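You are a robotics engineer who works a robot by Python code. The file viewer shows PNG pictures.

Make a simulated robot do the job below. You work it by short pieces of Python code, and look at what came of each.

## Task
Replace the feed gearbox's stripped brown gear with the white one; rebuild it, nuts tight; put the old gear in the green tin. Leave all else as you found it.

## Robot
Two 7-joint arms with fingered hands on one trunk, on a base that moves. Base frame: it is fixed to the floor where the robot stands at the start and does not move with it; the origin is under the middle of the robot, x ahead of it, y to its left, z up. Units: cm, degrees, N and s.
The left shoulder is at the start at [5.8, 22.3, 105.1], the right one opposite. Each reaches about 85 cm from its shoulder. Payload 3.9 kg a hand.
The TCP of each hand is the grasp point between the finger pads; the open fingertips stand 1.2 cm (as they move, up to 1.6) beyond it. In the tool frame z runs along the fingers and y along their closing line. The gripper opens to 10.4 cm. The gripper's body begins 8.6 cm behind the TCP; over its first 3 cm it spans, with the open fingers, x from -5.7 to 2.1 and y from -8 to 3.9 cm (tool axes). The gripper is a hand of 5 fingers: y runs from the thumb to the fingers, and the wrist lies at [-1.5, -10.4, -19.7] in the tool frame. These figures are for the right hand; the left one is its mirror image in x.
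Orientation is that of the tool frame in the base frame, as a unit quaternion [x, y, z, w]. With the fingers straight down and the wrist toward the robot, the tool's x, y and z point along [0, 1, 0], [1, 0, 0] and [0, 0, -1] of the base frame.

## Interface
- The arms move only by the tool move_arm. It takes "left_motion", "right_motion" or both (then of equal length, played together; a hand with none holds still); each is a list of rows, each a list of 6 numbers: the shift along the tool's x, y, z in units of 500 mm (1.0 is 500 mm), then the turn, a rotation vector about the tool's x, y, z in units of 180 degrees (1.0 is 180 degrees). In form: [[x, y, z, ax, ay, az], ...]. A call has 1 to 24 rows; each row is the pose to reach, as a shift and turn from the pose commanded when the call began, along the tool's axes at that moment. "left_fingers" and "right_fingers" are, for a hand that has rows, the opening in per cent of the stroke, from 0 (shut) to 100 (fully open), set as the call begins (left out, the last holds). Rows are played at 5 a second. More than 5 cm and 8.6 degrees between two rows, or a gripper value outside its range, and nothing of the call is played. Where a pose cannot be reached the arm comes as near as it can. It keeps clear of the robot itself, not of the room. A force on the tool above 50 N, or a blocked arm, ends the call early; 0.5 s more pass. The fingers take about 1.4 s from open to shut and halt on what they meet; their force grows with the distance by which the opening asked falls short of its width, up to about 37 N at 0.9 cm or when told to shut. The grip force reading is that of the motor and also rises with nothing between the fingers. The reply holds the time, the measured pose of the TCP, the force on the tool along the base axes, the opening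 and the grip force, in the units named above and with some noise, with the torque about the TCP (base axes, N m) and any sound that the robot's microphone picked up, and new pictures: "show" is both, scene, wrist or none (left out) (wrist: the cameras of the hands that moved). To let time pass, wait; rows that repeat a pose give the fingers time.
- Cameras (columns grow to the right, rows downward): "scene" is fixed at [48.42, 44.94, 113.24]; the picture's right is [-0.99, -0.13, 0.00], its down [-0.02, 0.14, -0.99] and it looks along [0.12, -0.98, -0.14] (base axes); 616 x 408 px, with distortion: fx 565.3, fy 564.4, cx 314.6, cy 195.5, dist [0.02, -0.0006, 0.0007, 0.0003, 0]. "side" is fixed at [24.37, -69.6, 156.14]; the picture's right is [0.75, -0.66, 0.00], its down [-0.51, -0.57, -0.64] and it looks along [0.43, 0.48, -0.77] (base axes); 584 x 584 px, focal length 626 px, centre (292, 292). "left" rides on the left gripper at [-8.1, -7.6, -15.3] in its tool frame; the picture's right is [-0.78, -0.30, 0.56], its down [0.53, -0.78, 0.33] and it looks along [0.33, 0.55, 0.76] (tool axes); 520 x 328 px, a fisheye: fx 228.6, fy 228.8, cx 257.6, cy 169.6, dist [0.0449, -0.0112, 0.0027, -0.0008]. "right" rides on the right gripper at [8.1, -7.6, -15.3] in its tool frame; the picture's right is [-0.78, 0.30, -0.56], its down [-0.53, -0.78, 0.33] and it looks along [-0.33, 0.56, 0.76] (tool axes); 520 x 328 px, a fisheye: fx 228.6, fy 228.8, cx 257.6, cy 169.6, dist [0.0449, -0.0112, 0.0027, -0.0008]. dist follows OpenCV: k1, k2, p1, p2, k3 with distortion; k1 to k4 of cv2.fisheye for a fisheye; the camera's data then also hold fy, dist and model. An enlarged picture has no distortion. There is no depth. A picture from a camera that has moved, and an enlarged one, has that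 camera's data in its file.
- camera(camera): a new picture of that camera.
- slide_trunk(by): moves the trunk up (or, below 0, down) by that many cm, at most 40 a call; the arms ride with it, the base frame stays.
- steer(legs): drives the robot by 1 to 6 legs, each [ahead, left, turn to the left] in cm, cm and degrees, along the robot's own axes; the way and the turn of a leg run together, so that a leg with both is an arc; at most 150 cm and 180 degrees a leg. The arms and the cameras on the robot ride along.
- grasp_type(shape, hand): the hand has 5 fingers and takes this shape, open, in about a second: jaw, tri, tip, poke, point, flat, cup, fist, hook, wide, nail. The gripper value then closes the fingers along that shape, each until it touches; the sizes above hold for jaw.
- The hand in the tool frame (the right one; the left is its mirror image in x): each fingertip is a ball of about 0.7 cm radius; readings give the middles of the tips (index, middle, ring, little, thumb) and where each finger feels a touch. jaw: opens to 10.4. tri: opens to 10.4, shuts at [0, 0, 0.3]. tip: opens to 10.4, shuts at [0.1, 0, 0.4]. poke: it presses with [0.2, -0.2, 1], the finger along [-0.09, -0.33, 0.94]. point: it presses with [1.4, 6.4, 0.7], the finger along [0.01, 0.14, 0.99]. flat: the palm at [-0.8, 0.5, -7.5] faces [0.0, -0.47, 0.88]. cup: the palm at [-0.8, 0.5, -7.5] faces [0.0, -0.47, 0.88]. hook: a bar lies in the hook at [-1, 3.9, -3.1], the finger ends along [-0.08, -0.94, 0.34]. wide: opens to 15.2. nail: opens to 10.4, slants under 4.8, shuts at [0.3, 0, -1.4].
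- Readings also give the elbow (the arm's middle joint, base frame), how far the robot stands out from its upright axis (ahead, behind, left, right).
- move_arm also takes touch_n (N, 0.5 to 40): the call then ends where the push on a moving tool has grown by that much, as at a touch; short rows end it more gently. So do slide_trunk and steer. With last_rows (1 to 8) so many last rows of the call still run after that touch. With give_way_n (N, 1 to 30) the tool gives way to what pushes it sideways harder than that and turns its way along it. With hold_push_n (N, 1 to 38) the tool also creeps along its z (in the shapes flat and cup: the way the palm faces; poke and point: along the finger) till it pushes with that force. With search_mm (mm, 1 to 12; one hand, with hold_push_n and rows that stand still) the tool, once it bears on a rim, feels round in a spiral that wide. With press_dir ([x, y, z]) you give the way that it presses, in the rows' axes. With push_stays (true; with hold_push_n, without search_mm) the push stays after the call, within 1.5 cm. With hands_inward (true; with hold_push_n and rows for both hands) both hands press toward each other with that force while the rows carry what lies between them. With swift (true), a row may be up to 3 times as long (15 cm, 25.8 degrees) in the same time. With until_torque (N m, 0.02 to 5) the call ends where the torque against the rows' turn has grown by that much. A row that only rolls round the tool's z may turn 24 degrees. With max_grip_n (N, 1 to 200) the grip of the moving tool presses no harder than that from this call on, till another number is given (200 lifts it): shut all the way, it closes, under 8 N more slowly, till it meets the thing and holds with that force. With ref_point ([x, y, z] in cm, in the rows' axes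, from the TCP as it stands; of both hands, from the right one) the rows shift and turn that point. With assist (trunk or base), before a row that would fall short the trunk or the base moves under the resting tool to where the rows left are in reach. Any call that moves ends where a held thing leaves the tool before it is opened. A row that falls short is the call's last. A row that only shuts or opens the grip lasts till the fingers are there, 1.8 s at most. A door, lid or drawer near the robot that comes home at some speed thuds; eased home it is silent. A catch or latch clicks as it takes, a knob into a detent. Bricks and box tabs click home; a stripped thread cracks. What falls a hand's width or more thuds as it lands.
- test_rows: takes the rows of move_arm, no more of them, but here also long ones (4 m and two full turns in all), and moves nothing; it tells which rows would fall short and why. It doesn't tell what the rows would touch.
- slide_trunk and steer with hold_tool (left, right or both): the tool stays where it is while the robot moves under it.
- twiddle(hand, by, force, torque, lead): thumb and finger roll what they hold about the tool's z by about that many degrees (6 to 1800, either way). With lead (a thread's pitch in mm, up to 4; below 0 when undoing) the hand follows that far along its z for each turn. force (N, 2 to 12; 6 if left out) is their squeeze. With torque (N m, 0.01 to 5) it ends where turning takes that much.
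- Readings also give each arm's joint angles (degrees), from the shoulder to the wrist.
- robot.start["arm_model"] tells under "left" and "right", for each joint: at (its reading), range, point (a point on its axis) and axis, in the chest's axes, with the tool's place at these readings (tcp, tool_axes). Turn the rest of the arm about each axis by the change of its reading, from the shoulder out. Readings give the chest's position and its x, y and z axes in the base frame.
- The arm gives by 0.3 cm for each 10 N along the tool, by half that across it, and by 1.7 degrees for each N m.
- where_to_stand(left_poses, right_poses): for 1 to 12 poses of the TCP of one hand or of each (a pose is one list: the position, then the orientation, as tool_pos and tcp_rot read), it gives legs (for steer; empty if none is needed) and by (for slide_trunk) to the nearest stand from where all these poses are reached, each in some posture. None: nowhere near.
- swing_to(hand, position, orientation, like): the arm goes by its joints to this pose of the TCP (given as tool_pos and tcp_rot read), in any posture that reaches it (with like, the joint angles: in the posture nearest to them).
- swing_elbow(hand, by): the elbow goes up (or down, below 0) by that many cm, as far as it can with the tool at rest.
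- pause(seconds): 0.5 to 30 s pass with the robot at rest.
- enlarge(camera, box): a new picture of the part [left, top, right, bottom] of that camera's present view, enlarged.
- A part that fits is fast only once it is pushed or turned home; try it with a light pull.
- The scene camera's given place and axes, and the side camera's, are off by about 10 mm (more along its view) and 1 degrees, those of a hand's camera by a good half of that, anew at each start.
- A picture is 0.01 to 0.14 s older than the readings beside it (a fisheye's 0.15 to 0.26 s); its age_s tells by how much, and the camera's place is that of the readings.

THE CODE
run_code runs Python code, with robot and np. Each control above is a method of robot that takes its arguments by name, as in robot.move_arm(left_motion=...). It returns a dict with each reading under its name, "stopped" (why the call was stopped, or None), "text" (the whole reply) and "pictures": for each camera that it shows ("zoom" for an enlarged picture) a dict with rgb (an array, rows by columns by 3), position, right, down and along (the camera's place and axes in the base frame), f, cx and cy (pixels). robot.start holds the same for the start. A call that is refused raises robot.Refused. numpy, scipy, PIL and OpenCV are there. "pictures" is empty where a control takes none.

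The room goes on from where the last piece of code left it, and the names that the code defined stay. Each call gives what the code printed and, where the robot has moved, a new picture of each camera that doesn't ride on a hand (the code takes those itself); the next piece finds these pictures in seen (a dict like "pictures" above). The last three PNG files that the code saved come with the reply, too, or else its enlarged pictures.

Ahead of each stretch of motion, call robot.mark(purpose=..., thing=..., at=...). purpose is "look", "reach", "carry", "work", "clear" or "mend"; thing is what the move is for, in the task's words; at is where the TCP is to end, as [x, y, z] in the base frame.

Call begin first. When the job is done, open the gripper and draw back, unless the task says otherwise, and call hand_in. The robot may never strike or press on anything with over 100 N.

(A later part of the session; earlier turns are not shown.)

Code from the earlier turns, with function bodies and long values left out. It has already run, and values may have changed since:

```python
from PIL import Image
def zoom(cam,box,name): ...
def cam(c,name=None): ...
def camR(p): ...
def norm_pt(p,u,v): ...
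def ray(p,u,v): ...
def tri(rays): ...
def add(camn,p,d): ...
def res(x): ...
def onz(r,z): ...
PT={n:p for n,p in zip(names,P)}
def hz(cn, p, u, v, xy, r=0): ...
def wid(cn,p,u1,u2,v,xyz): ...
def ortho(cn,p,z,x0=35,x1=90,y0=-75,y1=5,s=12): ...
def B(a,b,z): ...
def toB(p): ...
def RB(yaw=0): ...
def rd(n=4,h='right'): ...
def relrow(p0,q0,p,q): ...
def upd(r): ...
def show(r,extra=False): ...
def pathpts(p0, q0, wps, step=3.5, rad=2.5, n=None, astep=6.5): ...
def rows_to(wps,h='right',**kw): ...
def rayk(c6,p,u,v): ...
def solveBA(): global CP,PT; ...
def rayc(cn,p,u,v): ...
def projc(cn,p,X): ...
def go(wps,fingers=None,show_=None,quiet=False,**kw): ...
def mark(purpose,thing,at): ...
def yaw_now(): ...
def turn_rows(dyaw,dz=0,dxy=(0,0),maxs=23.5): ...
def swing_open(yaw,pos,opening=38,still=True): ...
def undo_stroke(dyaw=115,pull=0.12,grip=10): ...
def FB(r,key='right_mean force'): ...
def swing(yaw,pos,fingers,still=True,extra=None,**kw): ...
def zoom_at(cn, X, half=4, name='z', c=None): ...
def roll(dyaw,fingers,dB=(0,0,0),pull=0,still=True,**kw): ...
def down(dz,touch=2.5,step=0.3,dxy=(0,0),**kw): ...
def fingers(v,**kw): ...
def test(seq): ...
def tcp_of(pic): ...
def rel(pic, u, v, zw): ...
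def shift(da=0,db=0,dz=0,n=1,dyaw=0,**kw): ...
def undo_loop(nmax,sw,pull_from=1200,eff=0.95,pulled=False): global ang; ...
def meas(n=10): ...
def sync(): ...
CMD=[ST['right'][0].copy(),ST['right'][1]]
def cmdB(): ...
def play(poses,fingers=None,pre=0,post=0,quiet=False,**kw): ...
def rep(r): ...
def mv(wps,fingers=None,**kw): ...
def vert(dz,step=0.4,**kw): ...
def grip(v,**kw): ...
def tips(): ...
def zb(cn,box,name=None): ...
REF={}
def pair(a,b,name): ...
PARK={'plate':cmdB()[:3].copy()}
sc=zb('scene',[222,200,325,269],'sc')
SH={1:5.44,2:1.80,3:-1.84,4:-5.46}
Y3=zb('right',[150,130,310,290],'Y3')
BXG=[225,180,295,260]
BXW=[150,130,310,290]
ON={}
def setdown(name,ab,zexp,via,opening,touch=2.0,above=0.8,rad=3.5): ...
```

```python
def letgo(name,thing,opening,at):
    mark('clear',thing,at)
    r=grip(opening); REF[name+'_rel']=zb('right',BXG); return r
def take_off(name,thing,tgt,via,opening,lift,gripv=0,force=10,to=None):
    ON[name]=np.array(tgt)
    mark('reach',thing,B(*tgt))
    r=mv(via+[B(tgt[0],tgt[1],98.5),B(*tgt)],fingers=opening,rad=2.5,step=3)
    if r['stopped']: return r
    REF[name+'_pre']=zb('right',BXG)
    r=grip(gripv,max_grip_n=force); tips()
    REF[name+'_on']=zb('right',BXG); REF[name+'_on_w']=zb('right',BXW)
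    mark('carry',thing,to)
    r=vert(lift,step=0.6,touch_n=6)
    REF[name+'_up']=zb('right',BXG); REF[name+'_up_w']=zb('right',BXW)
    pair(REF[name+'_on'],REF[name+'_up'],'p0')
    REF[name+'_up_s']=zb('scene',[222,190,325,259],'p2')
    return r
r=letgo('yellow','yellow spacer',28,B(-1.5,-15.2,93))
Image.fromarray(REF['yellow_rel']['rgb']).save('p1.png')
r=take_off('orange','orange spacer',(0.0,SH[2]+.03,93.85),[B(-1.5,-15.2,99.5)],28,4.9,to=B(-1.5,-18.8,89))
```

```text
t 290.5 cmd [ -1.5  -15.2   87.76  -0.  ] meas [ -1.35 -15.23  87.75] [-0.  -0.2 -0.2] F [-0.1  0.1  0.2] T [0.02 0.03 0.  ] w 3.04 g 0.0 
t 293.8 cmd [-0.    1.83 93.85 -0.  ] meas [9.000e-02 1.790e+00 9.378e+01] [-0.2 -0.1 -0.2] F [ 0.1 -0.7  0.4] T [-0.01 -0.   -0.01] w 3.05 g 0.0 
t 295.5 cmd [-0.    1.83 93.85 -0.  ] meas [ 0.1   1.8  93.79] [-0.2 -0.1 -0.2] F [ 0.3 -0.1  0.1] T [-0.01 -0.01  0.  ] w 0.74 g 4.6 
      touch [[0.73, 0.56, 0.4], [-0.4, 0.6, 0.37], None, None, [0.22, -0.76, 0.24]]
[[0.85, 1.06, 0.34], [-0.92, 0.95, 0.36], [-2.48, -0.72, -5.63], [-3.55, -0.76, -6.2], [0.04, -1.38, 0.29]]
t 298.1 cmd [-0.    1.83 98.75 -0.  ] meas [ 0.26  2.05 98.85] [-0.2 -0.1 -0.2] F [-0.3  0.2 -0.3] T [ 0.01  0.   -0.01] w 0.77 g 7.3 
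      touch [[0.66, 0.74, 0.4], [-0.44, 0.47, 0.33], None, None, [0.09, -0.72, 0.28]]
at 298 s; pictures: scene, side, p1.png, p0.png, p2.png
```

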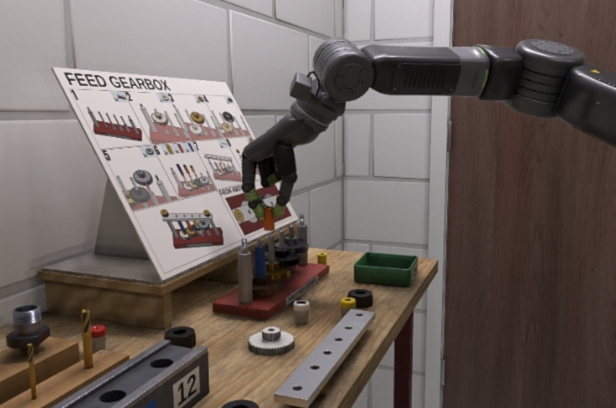

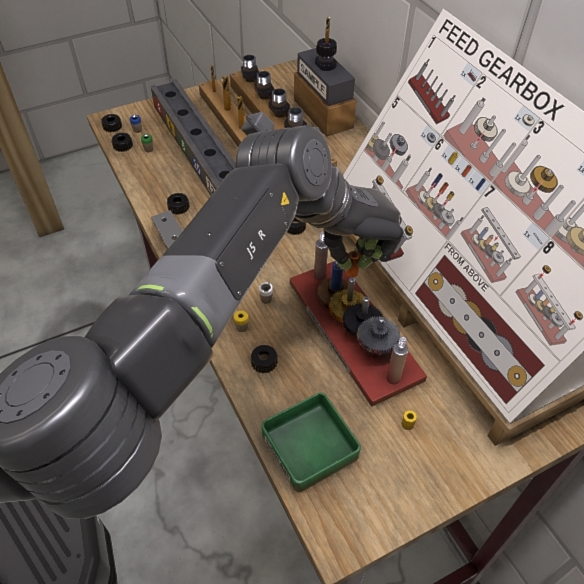

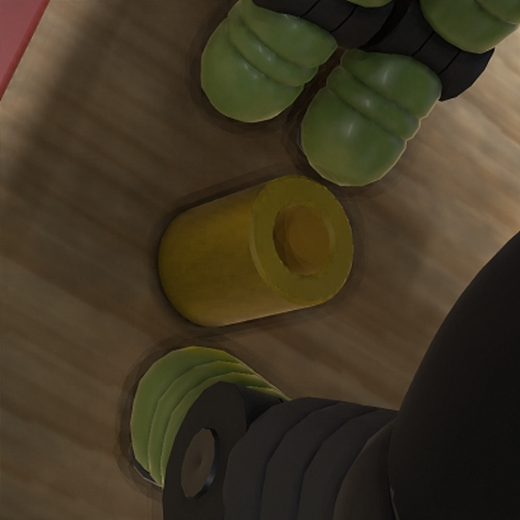

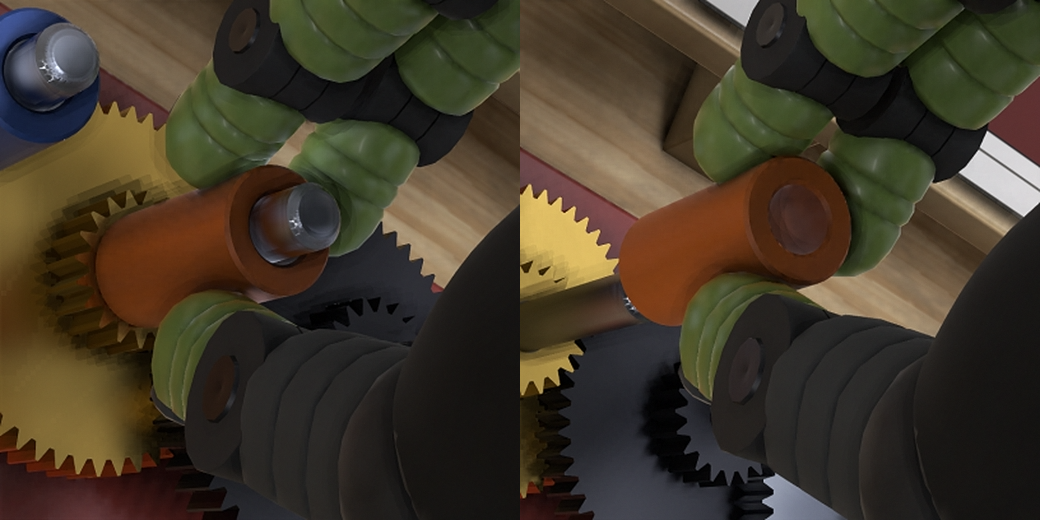

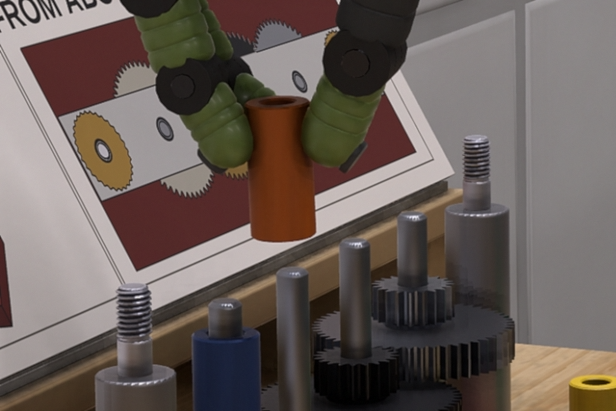

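```python
r=setdown('orange',(-1.5,-19.0),88.86,[B(0,1.5,101),B(-1.5,-19.0,101)],28)
if r['stopped']:
    r=letgo('orange','orange spacer',28,B(-1.5,-19,93))
    Image.fromarray(REF['orange_rel']['rgb']).save('p1.png')
    r=take_off('blue','blue spacer',(0.03,SH[1]+.08,93.85),[B(-1.5,-19.0,99.5)],None,6.0,to=B(-1.5,-22.8,90))
```

```text
t 301.4 cmd [ -1.5  -19.    89.66  -0.  ] meas [ -1.52 -19.03  89.58] [-0.  -0.2 -0.2] F [-0.8  0.2  0.2] T [ 0.04 -0.04  0.02] w 0.77 g 7.5 
      touch [[0.7, 0.65, 0.44], [-0.35, 0.43, 0.42], None, None, [0.1, -0.69, 0.33]]
t 303.1 cmd [ -1.5  -19.    88.88  -0.  ] meas [ -1.42 -18.84  88.88] [-0.  -0.2 -0.2] F [0.1 0.  1.3] T [-0.01  0.01 -0.01] w 0.68 g 7.4 STOP stopped in row 6 (right hand): the force on the tool changed by as much as was asked; the commanded pose now lies on the row's line, as far along as t
      touch [[0.81, 0.7, 0.42], [-0.53, 0.33, 0.37], None, None, [0.17, -0.67, 0.3]]
t 304.8 cmd [ -1.5  -19.    88.88  -0.  ] meas [ -1.4  -18.84  88.85] [-0.  -0.2 -0.2] F [-0.  -0.1  0.2] T [-0.01  0.03 -0.01] w 2.99 g 0.1 
t 308.7 cmd [ 3.000e-02  5.520e+00  9.385e+01 -0.000e+00] meas [ 0.17  5.74 93.61] [-0.2 -0.1 -0.2] F [-0.3 -0.5 -0.4] T [-0.02 -0.01  0.  ] w 3.02 g 0.1 
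t 310.2 cmd [ 3.000e-02  5.520e+00  9.385e+01 -0.000e+00] meas [ 0.17  5.74 93.61] [-0.2 -0.1 -0.2] F [-0.1  0.1  0. ] T [0.02 0.04 0.01] w 0.83 g 4.8 
      touch [[0.38, 0.49, 0.37], [-0.63, 0.67, 0.41], None, None, [-0.19, -0.82, 0.31]]
[[0.9, 0.69, 0.47], [-0.83, 1.16, 0.44], [-2.51, -0.64, -5.53], [-3.68, -0.84, -6.17], [-0.03, -1.48, 0.39]]
t 313.4 cmd [ 3.000e-02  5.520e+00  9.985e+01 -0.000e+00] meas [ 0.12  5.58 99.84] [-0.2 -0.1 -0.2] F [ 0.4  0.1 -0.6] T [-0.01 -0.01 -0.01] w 0.73 g 6.8 
      touch [[0.25, 0.44, 0.33], [-0.73, 0.69, 0.42], None, None, [-0.11, -0.59, 0.27]]
at 313 s; pictures: scene, side, p1.png, p0.png, p2.png
```

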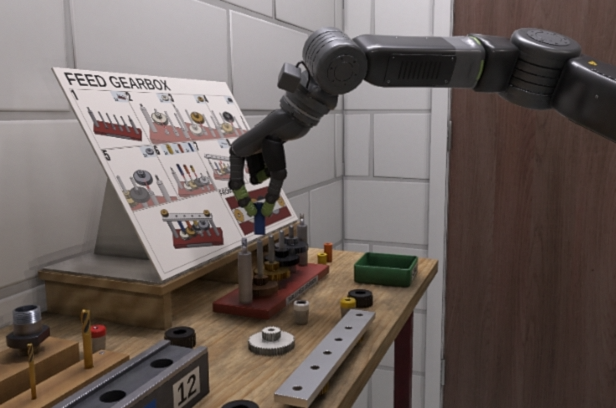

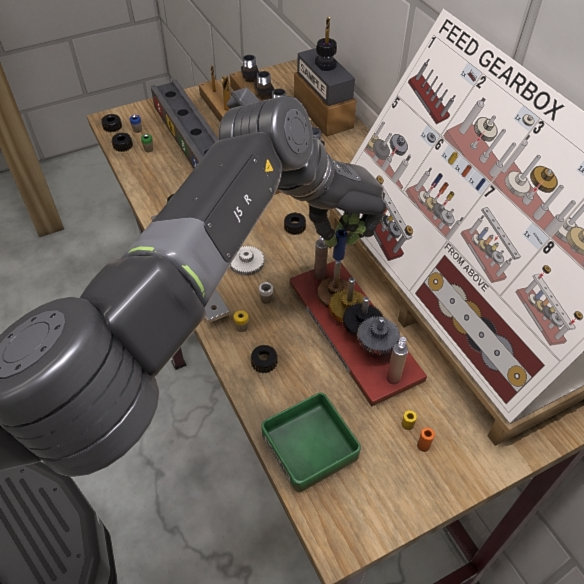

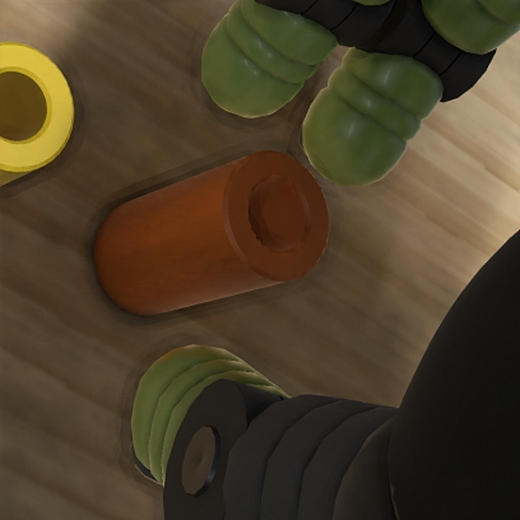

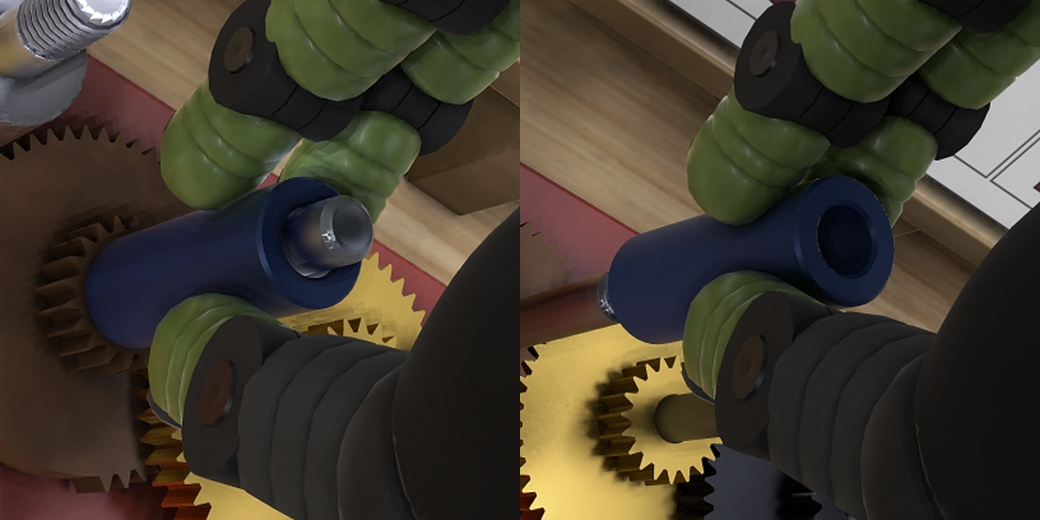

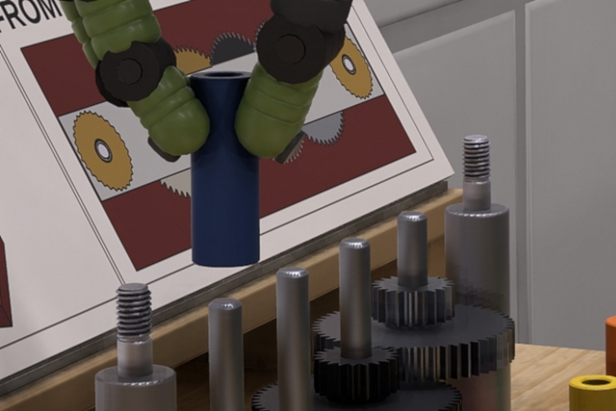

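```python
r=setdown('blue',(-1.5,-22.8),89.85,[B(0,5.2,102),B(-1.5,-22.8,102)],28)
if r['stopped']:
    r=letgo('blue','blue spacer',28,B(-1.5,-22.8,94))
    Image.fromarray(REF['blue_rel']['rgb']).save('p1.png')
    GY=40
    mark('reach','grey gear',B(0.1,SH[4],93.2))
    r=mv([B(-1.5,-22.8,99.5),B(0.1,SH[4],100),(B(0.1,SH[4],96.8),RB(GY))],fingers=None,rad=3,step=3)
    Y4=zb('right',BXW,'Y4'); s=zb('scene',[235,190,338,259],'p2')
    for k in (1,2,3,4): print(k,projc('right',Y4,B(0.15,SH[k],95.17)).round(0))
```

```text
t 317.9 cmd [ -1.5  -22.8   90.65  -0.  ] meas [ -1.38 -22.83  90.55] [-0.  -0.2 -0.2] F [-0.1  0.2 -0.6] T [-0.01 -0.   -0.02] w 0.7 g 6.7 
      touch [[0.36, 0.38, 0.32], [-0.68, 0.61, 0.37], None, None, [-0.28, -0.71, 0.29]]
t 319.6 cmd [ -1.5  -22.8   89.56  -0.  ] meas [ -1.41 -22.59  89.56] [-0.  -0.2 -0.2] F [0.2 0.5 1.2] T [-0.04  0.02  0.01] w 0.7 g 8.1 STOP stopped in row 6 (right hand): the force on the tool changed by as much as was asked; the commanded pose now lies on the row's line, as far along as t
      touch [[0.35, 0.38, 0.34], [-0.73, 0.74, 0.34], None, None, [-0.35, -0.67, 0.36]]
t 321.3 cmd [ -1.5  -22.8   89.56  -0.  ] meas [ -1.39 -22.6   89.53] [-0.  -0.2 -0.2] F [0.1 0.1 0.2] T [-0.01  0.02  0.  ] w 2.78 g 0.1 
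t 324.4 cmd [ 0.1  -5.46 96.8  40.  ] meas [ 0.15 -5.34 96.81] [-0.3 -0.1 39.9] F [ 0.2  0.1 -0.1] T [-0.01  0.02 -0.01] w 2.77 g 0.2 
1 [[201. -60.]]
2 [[243.  46.]]
3 [[288. 156.]]
4 [[334. 271.]]
at 324 s; pictures: scene, side, p1.png, Y4.png, p2.png
```

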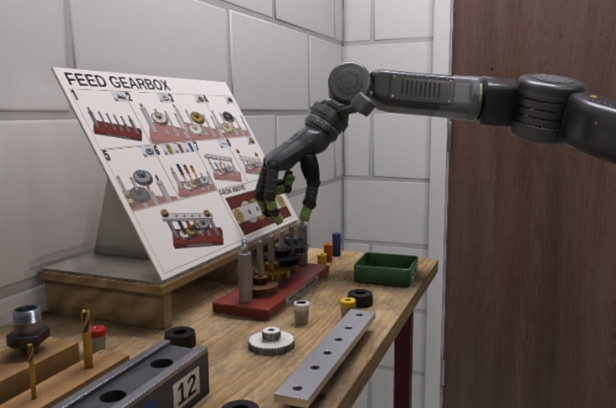

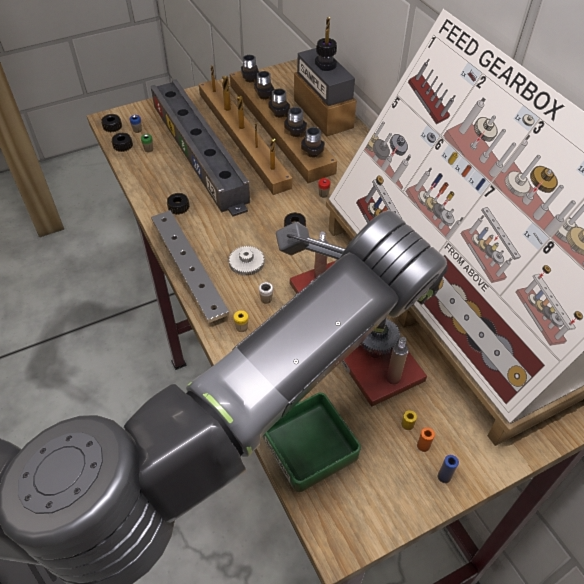

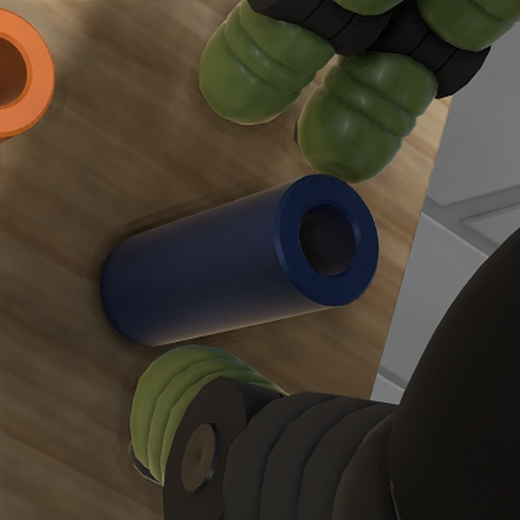

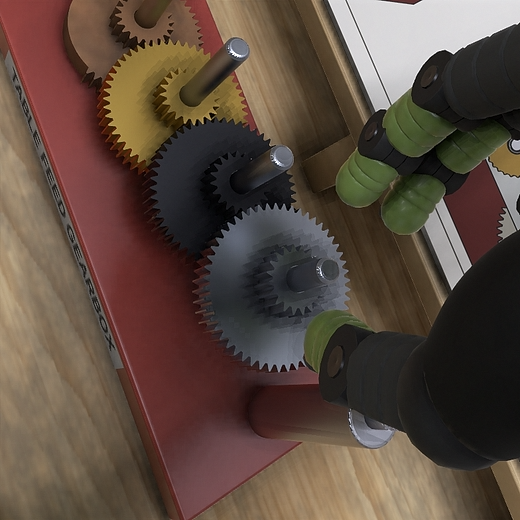

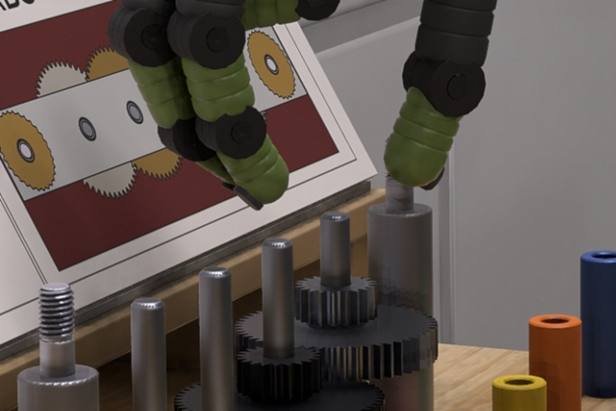

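```python
SHB={1:5.43,2:1.81,3:-1.81,4:-5.43,'A':9.85,'B':-9.85}; ZS=95.17
def fit_tcp(pic,d,zfix=None):
    p,q=tcp_of(pic); A=np.zeros((3,3)); b=np.zeros(3); rs=[]
    for k,(u,v) in d.items():
        X=B(0,SHB[k],96.43 if k in('A','B') else ZS) if k in SHB else B(*k)
        o,dv=rayc('right',pic,u,v); rs.append((X-(o-p),dv))
    x,e=tri(rs); return toB(x).round(2),np.round(e,3)
print(fit_tcp(Y4,{2:(238,47),3:(282,156),4:(328,270)}),cmdB())
print(fit_tcp(Y3,{1:(109,137),2:(226,209),3:(328,270),4:(419,326)}))
print('grey pinion top',hz('scene',s,335,283,PT['h4']),'black',hz('scene',s,278,355,PT['h3']))
```

```text
(array([ 4.000e-02, -5.460e+00,  9.702e+01]), array([0.003, 0.006, 0.003])) [ 0.1  -5.46 96.8   0.    0.   40.  ]
(array([ 2.000e-02, -1.820e+00,  9.705e+01]), array([0.006, 0.015, 0.025, 0.014]))
grey pinion top 93.31894978679053 black 92.20455319792818
at 324 s; pictures: none, as the robot has not moved
```

```python
def gear_off(name,thing,tgt,lift,to,force=14,opening=33):
    ON[name]=np.array(tgt)
    n=int(np.ceil((CMD[0][2]-tgt[2])/0.9))
    r=play([(CMD[0]+(B(*tgt)-CMD[0])*np.array([min(1,(i+1)/2)]*2+[(i+1)/n]),RB(GY)) for i in range(n)],fingers=opening,touch_n=5)
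    REF[name+'_pre']=zb('right',BXG)
    if r['stopped']: return r
    r=grip(0,max_grip_n=force); tips()
    REF[name+'_on']=zb('right',BXG); REF[name+'_on_w']=zb('right',BXW); REF[name+'_on_s']=zb('scene',[222,215,325,284])
    mark('carry',thing,to)
    r=vert(lift,step=0.5,touch_n=7)
    REF[name+'_up']=zb('right',BXG); REF[name+'_up_w']=zb('right',BXW)
    pair(REF[name+'_on_w'],REF[name+'_up_w'],'p0')
    REF[name+'_up_s']=zb('scene',[222,190,325,259]); pair(REF[name+'_on_s'],REF[name+'_up_s'],'p2')
    return r
r=gear_off('grey','grey gear',(0.04,-5.46,93.1),4.6,B(-15.3,-22,88.2))
```

```text
t 326.6 cmd [ 4.00e-02 -5.46e+00  9.31e+01  4.00e+01] meas [ 0.22 -5.26 93.32] [-0.3 -0.2 39.9] F [0.3 0.2 2.3] T [ 0.03 -0.02  0.  ] w 3.27 g 0.2 
      touch [None, [-0.65, 2.17, 1.19], None, None, [-0.01, -2.54, 1.11]]
t 327.3 cmd [ 4.00e-02 -5.46e+00  9.31e+01  4.00e+01] meas [ 0.25 -5.28 93.3 ] [-0.1 -0.2 39.9] F [0.3 0.4 2.6] T [ 0.03 -0.03  0.03] w 2.83 g 0.1 
      touch [[1.01, 2.27, 1.19], [-1.34, 1.55, 1.16], None, None, [-0.5, -2.49, 1.18]]
[[0.96, 2.17, 0.39], [-0.77, 1.61, 0.31], [-2.53, -0.7, -5.52], [-3.61, -0.8, -6.2], [-0.12, -2.36, 0.39]]
t 329.8 cmd [ 4.00e-02 -5.46e+00  9.77e+01  4.00e+01] meas [ 0.2  -5.41 97.77] [-0.3 -0.2 39.9] F [ 0.4 -0.2  0.3] T [-0.01 -0.04 -0.01] w 0.01 g 13.9
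at 330 s; pictures: scene, side, p0.png, p2.png
```

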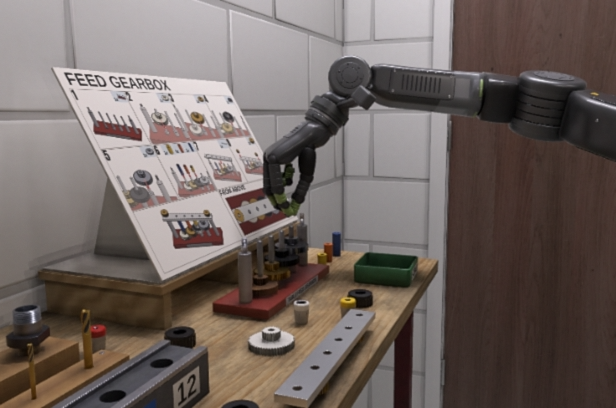

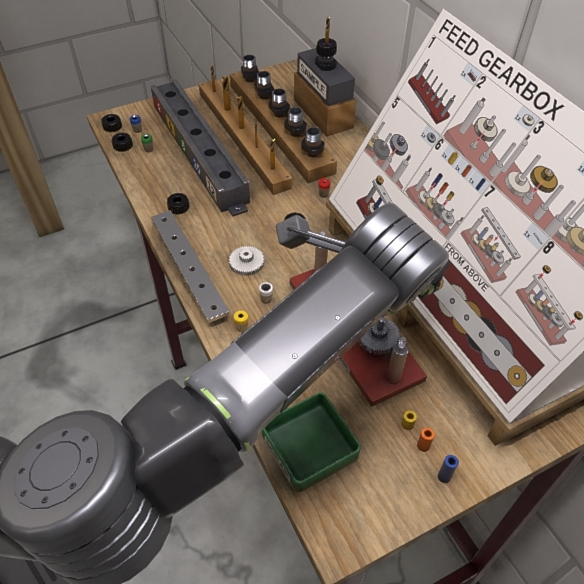

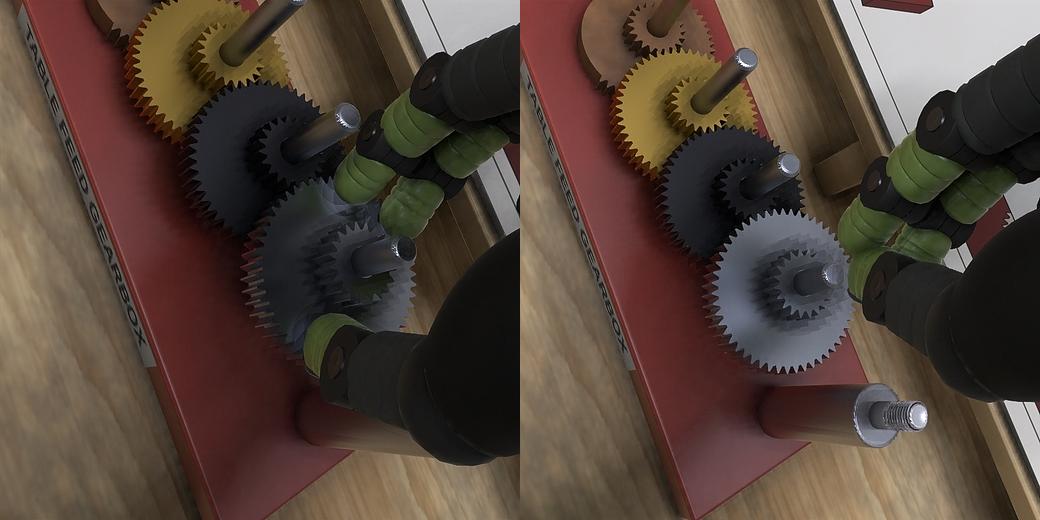

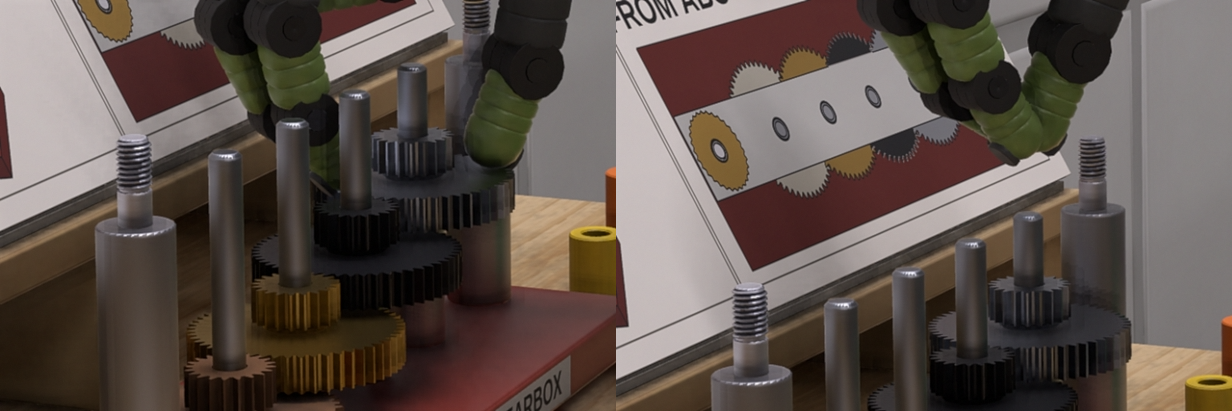

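```python
def gear_grip(name,tgt,force=14,opening=31,pre=0):
    ON[name]=np.array(tgt)
    n=int(np.ceil((CMD[0][2]-tgt[2])/0.9))
    r=play([(CMD[0]+(B(*tgt)-CMD[0])*np.array([min(1,(i+1)/2)]*2+[(i+1)/n]),RB(GY)) for i in range(n)],fingers=opening,touch_n=5,pre=pre)
    REF[name+'_pre']=zb('right',BXG)
    if r['stopped'] or r.get('right_touch'): return False
    r=grip(0,max_grip_n=force); tips()
    REF[name+'_on']=zb('right',BXG); REF[name+'_on_w']=zb('right',BXW); REF[name+'_on_s']=zb('scene',[222,215,325,284])
    tc=r.get('right_touch') or [None]*5
    return all(tc[i] is not None and tc[i][2]<0.9 for i in (0,1,4)) and r['right_gripper_width']<2.3
def gear_lift(name,thing,lift,to):
    mark('carry',thing,to)
    r=vert(lift,step=0.5,touch_n=7)
    REF[name+'_up']=zb('right',BXG); REF[name+'_up_w']=zb('right',BXW)
    pair(REF[name+'_on_w'],REF[name+'_up_w'],'p0')
    REF[name+'_up_s']=zb('scene',[222,190,325,259]); pair(REF[name+'_on_s'],REF[name+'_up_s'],'p2')
    return r
mark('mend','grey gear',B(0.04,-5.46,93.32))
ok=gear_grip('grey',(0.04,-5.46,93.32),pre=1); print(ok)
if ok: r=gear_lift('grey','grey gear',4.5,B(-15.3,-22,88.3))
else: pair(REF['grey_pre'],zb('right',BXG),'p0'); zb('scene',[222,215,325,284],'p2')
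```

```text
t 333.0 cmd [ 4.000e-02 -5.460e+00  9.332e+01  4.000e+01] meas [ 0.1  -5.42 93.29] [-0.2 -0.1 39.9] F [-0.6 -0.   0.7] T [-0.01 -0.04  0.01] w 3.29 g 0.0 
t 333.9 cmd [ 4.000e-02 -5.460e+00  9.332e+01  4.000e+01] meas [-2.000e-02 -5.330e+00  9.329e+01] [-0.2 -0.1 39.9] F [ 0.  -0.2 -0.1] T [-0.    0.02  0.01] w 2.07 g 0.1 
      touch [None, None, None, None, [0.09, -1.35, 0.57]]
[[0.81, 2.24, 0.34], [-0.77, 1.53, 0.37], [-2.44, -0.61, -5.43], [-3.63, -0.83, -6.16], [-0.02, -1.66, 0.32]]
False
at 334 s; pictures: scene, side, p0.png, p2.png
```

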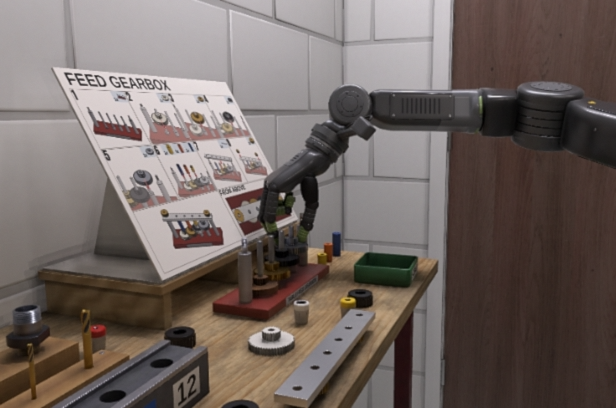

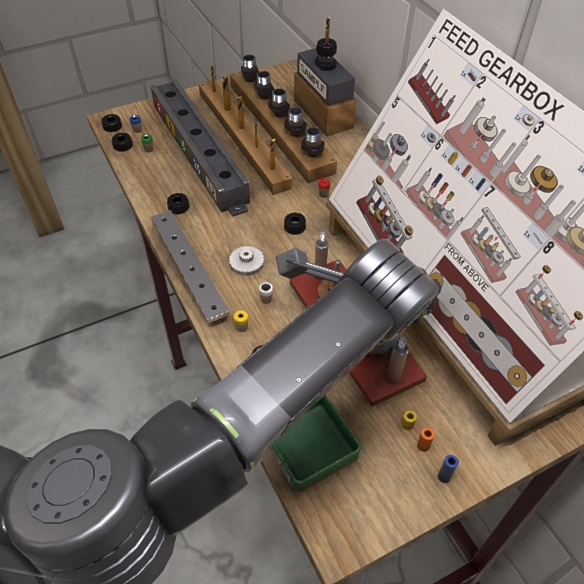

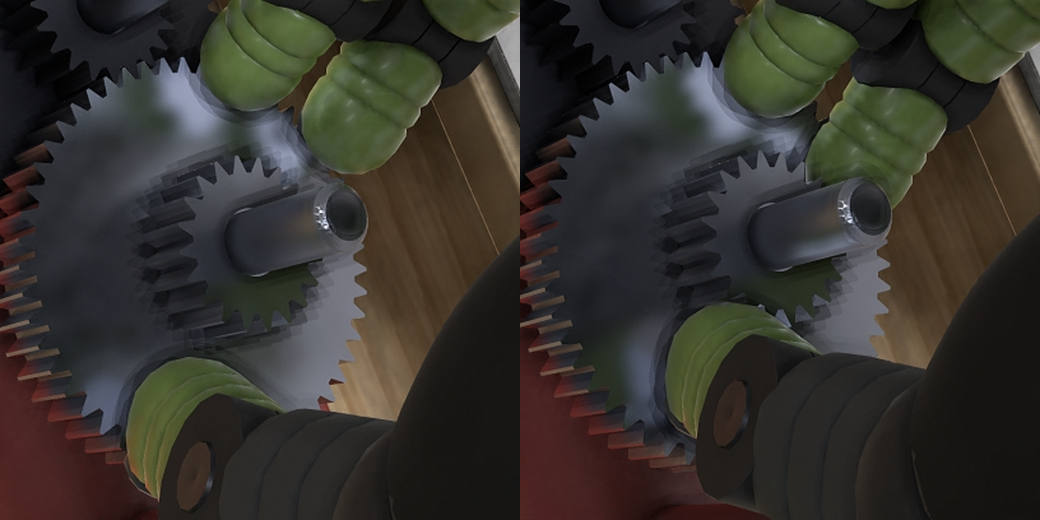

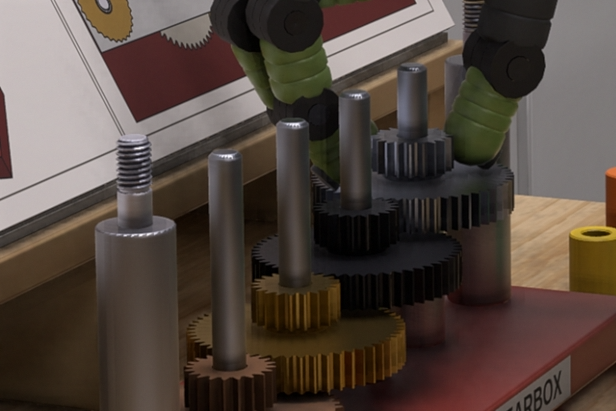

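```python
r=vert(0.08,post=2); tips()
pair(REF['grey_pre'],zb('right',BXG),'p0'); zb('scene',[255,215,325,262],'p2')
```

```text
t 335.1 cmd [ 4.00e-02 -5.46e+00  9.34e+01  4.00e+01] meas [ 2.000e-02 -5.610e+00  9.327e+01] [-0.1 -0.1 39.7] F [-1.7 -2.8 -0.3] T [0.02 0.03 0.01] w 1.83 g 14.3 
      touch [[0.53, 1.11, 0.17], [-0.53, 0.83, 0.1], None, None, [0.21, -0.82, 0.33]]
[[0.81, 1.56, 0.14], [-0.91, 1.01, 0.26], [-2.41, -0.69, -6.15], [-3.48, -0.72, -6.82], [0.07, -1.31, 0.21]]
at 335 s; pictures: scene, side, p0.png, p2.png
```

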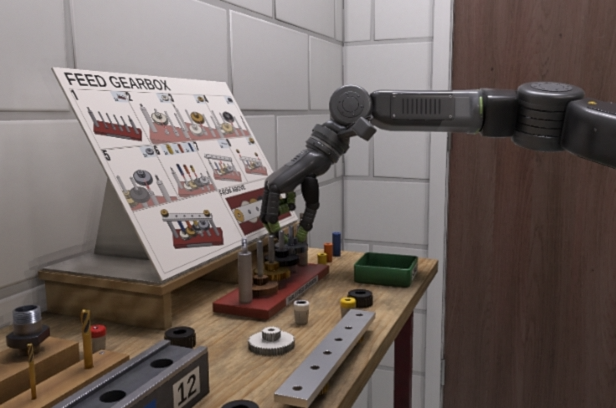

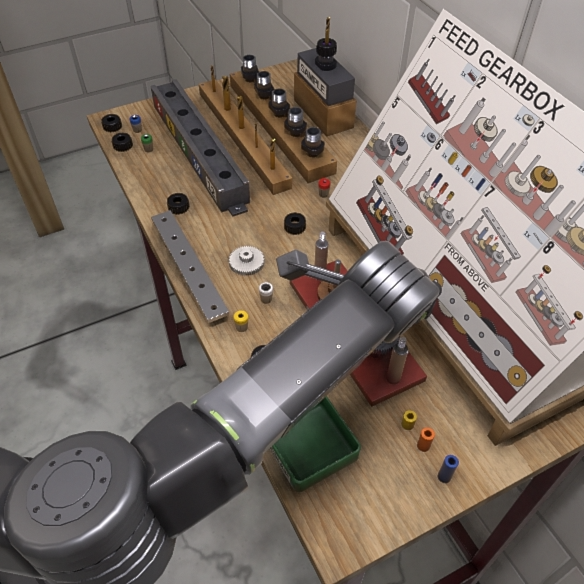

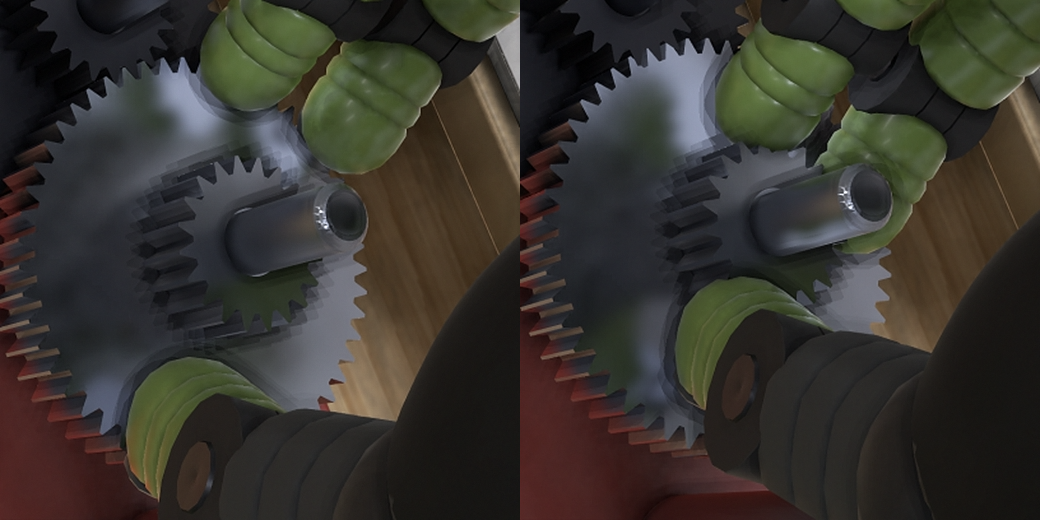

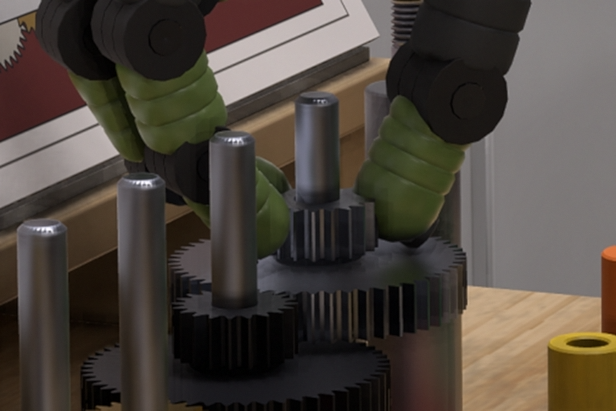

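```python
name='grey'; ON[name]=cmdB()[:3].copy()
REF[name+'_on']=zb('right',BXG); REF[name+'_on_w']=zb('right',BXW); REF[name+'_on_s']=zb('scene',[222,215,325,284])
r=gear_lift('grey','grey gear',4.5,B(-15.3,-22,88.3)); tips()
```

```text
t 337.6 cmd [ 4.000e-02 -5.460e+00  9.745e+01  4.000e+01] meas [-7.000e-02 -5.290e+00  9.745e+01] [-0.2 -0.1 39.8] F [-0.7 -0.2  0.6] T [ 0.04 -0.01  0.02] w 0.92 g 13.7 STOP stopped in row 9 (right hand): the held thing left the tool; the commanded pose is now the measured one
[[0.75, 1.03, 0.25], [-1.0, 0.37, 0.08], [-2.53, -0.48, -6.44], [-3.69, -0.56, -7.03], [0.23, 0.13, -0.06]]
at 338 s; pictures: scene, side, p0.png, p2.png
```

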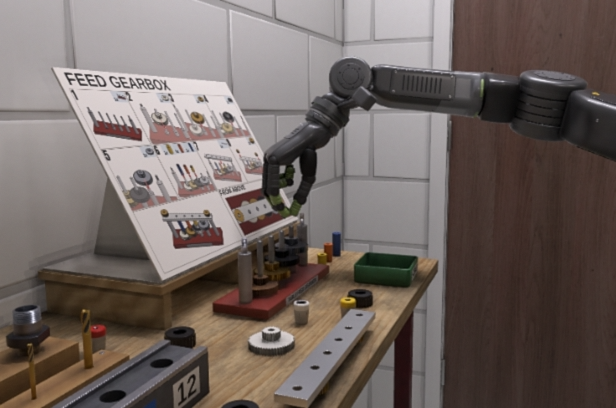

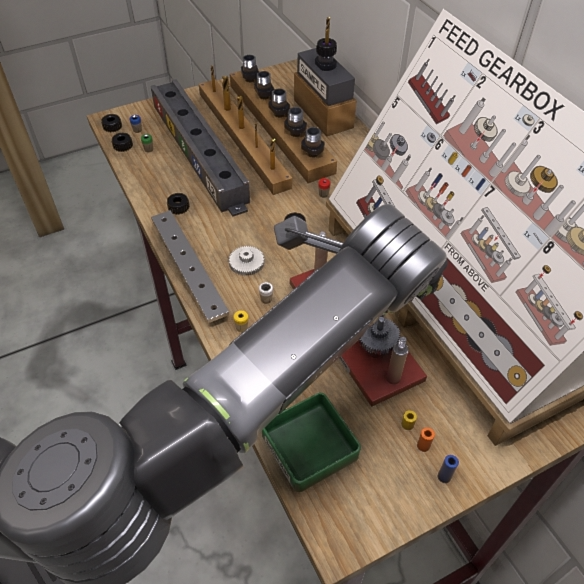

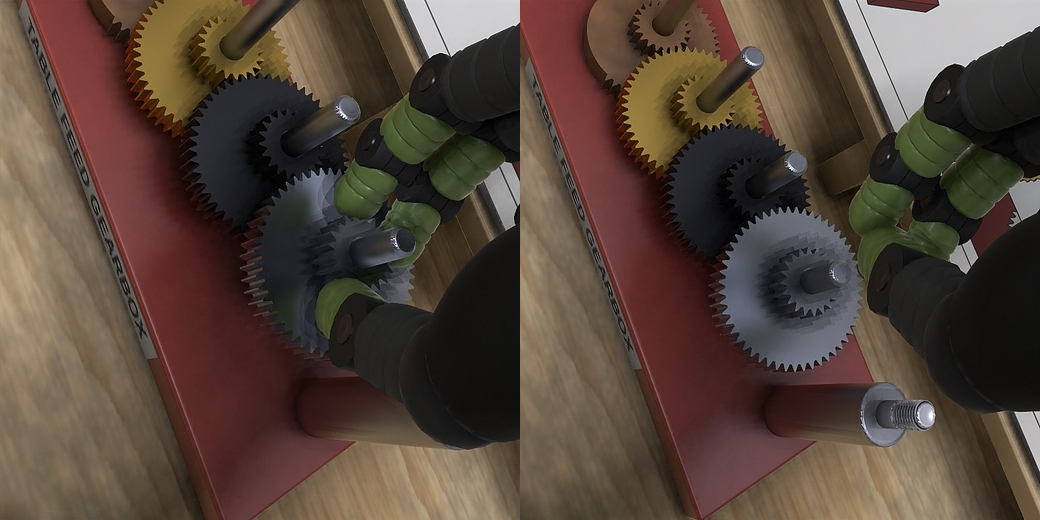

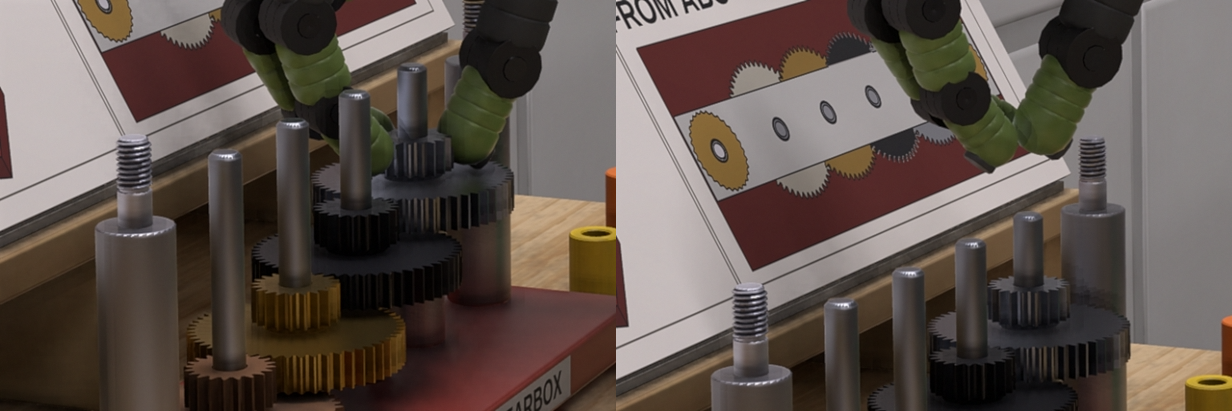

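```python
Image.fromarray(REF['grey_up_w']['rgb']).resize((1040,1040),Image.LANCZOS).save('p0.png')
print(fit_tcp(REF['grey_up_w'],{2:(232,55),3:(276,161),4:(321,269),'B':(404,412)}),cmdB())
S1=seen['side']; 
za=zoom('side',[315,185,375,245],'za'); zb_=zoom('scene',[135,255,205,302],'zb')
```

```text
(array([-0.13, -5.48, 97.69]), array([0.051, 0.02 , 0.049, 0.027])) [ 4.000e-02 -5.460e+00  9.745e+01  0.000e+00  0.000e+00  4.000e+01]
za (584, 584, 3) {'position': array([ 24.37, -69.6 , 156.14]), 'right': array([ 0.7471, -0.6647,  0.    ]), 'down': array([-0.5109, -0.5742, -0.6398]), 'along': array([ 0.4253,  0.478 , -0.7686]), 'f': 6088.9, 'cx': -223.9, 'cy': 1041.5, 'age_s': 0.049}
zb (411, 616, 3) {'position': array([ 48.42,  44.94, 113.24]), 'right': array([-0.992 , -0.1263,  0.    ]), 'down': array([-0.0181,  0.1424, -0.9896]), 'along': array([ 0.125 , -0.9817, -0.1435]), 'f': 4933.1, 'cx': 1567.3, 'cy': -518.7, 'age_s': 0.035}
at 338 s; pictures: p0.png, za.png, zb.png
```

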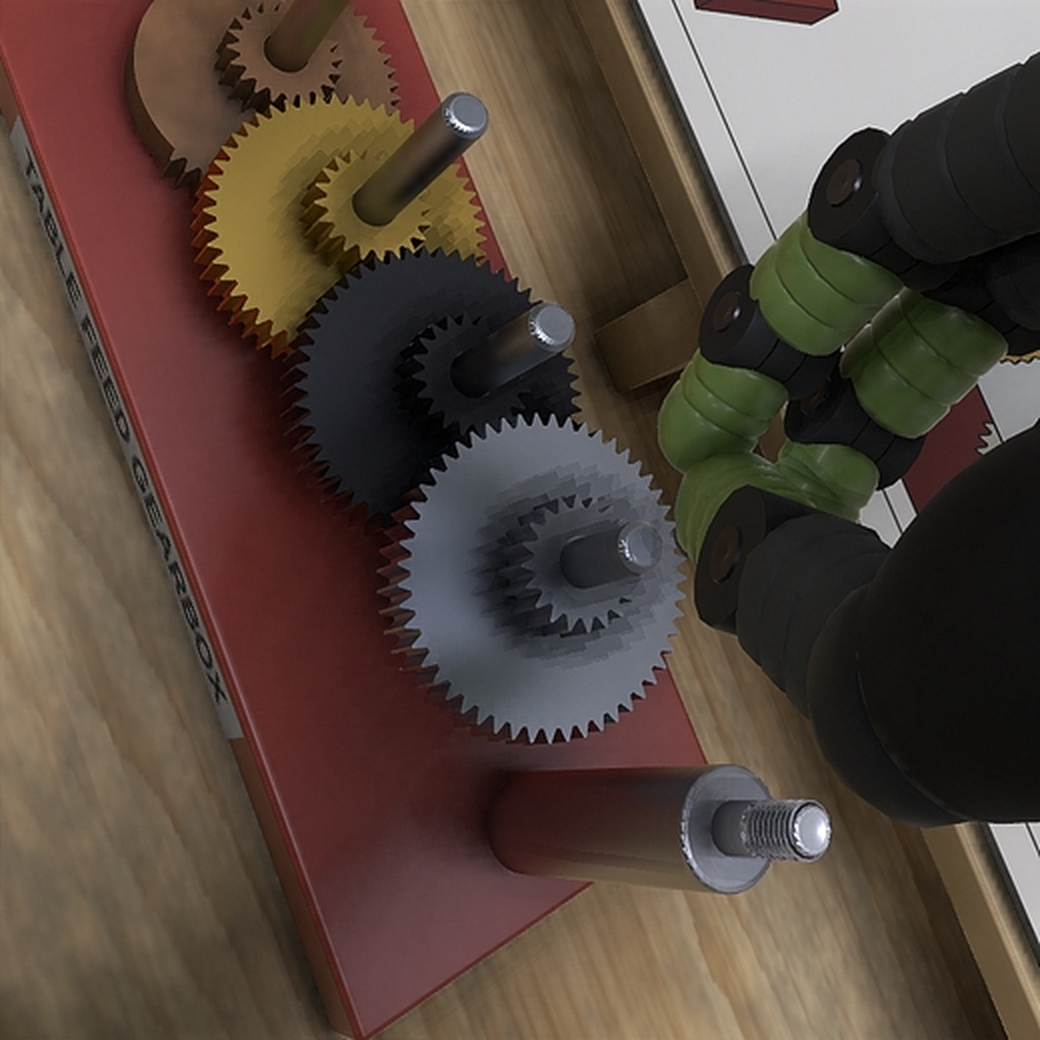

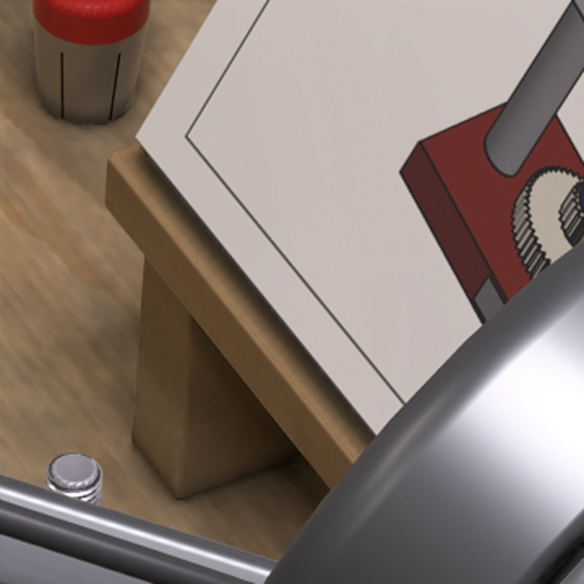

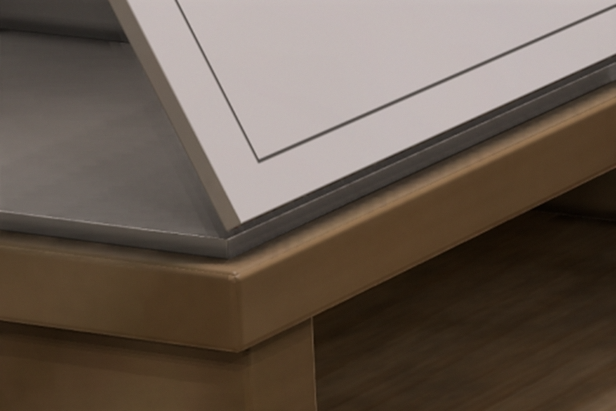

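```python
print('shelf',toB(tri([rayc('side',za,110,157),rayc('scene',zb_,236,277)])[0]).round(2),'board',toB(tri([rayc('side',za,137,137),rayc('scene',zb_,241,223)])[0]).round(2))
v,e=fit_tcp(REF['grey_up_w'],{2:(232.5,57.5),3:(276,163),4:(320.5,273.5),'B':(405,414)}); print(v,e)
for k in PARK: PARK[k]=PARK[k]+np.array([-0.07,0,0.15])
CMD[0]=B(*v)
mark('mend','grey gear',B(0,-5.43,93.3))
r=play([(B(-0.02,-5.45,zz),RB(GY)) for zz in (97.0,96,95,94.2)],fingers=22,pre=1)
r=vert(-1.1,step=0.2,touch_n=3); tips()
pre=zb('right',BXG)
```

```text
shelf [ 6.16 19.48 92.05] board [ 6.37 19.06 92.69]
[-0.11 -5.4  97.71] [0.041 0.008 0.006 0.053]
t 340.3 cmd [-2.00e-02 -5.45e+00  9.42e+01  4.00e+01] meas [ 0.18 -5.34 94.05] [-0.2 -0.1 39.8] F [-0.2 -0.4  0.7] T [0.02 0.   0.01] w 2.33 g 0.1 
t 342.2 cmd [-2.000e-02 -5.450e+00  9.323e+01  4.000e+01] meas [-9.000e-02 -5.370e+00  9.323e+01] [-0.1 -0.1 39.8] F [-0.5 -0.5  1.2] T [-0.01  0.02  0.01] w 2.32 g 0.1 STOP stopped in row 6 (right hand): the force on the tool changed by as much as was asked; the commanded pose now lies on the row's line, as far along as t
      touch [None, None, None, None, [0.24, -2.29, 1.21]]
[[0.95, 1.83, 0.33], [-0.83, 1.89, 0.36], [-2.45, -0.73, -5.64], [-3.57, -0.95, -6.21], [-0.02, -2.02, 0.26]]
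at 342 s; pictures: scene, side, 298_zoom.png
```

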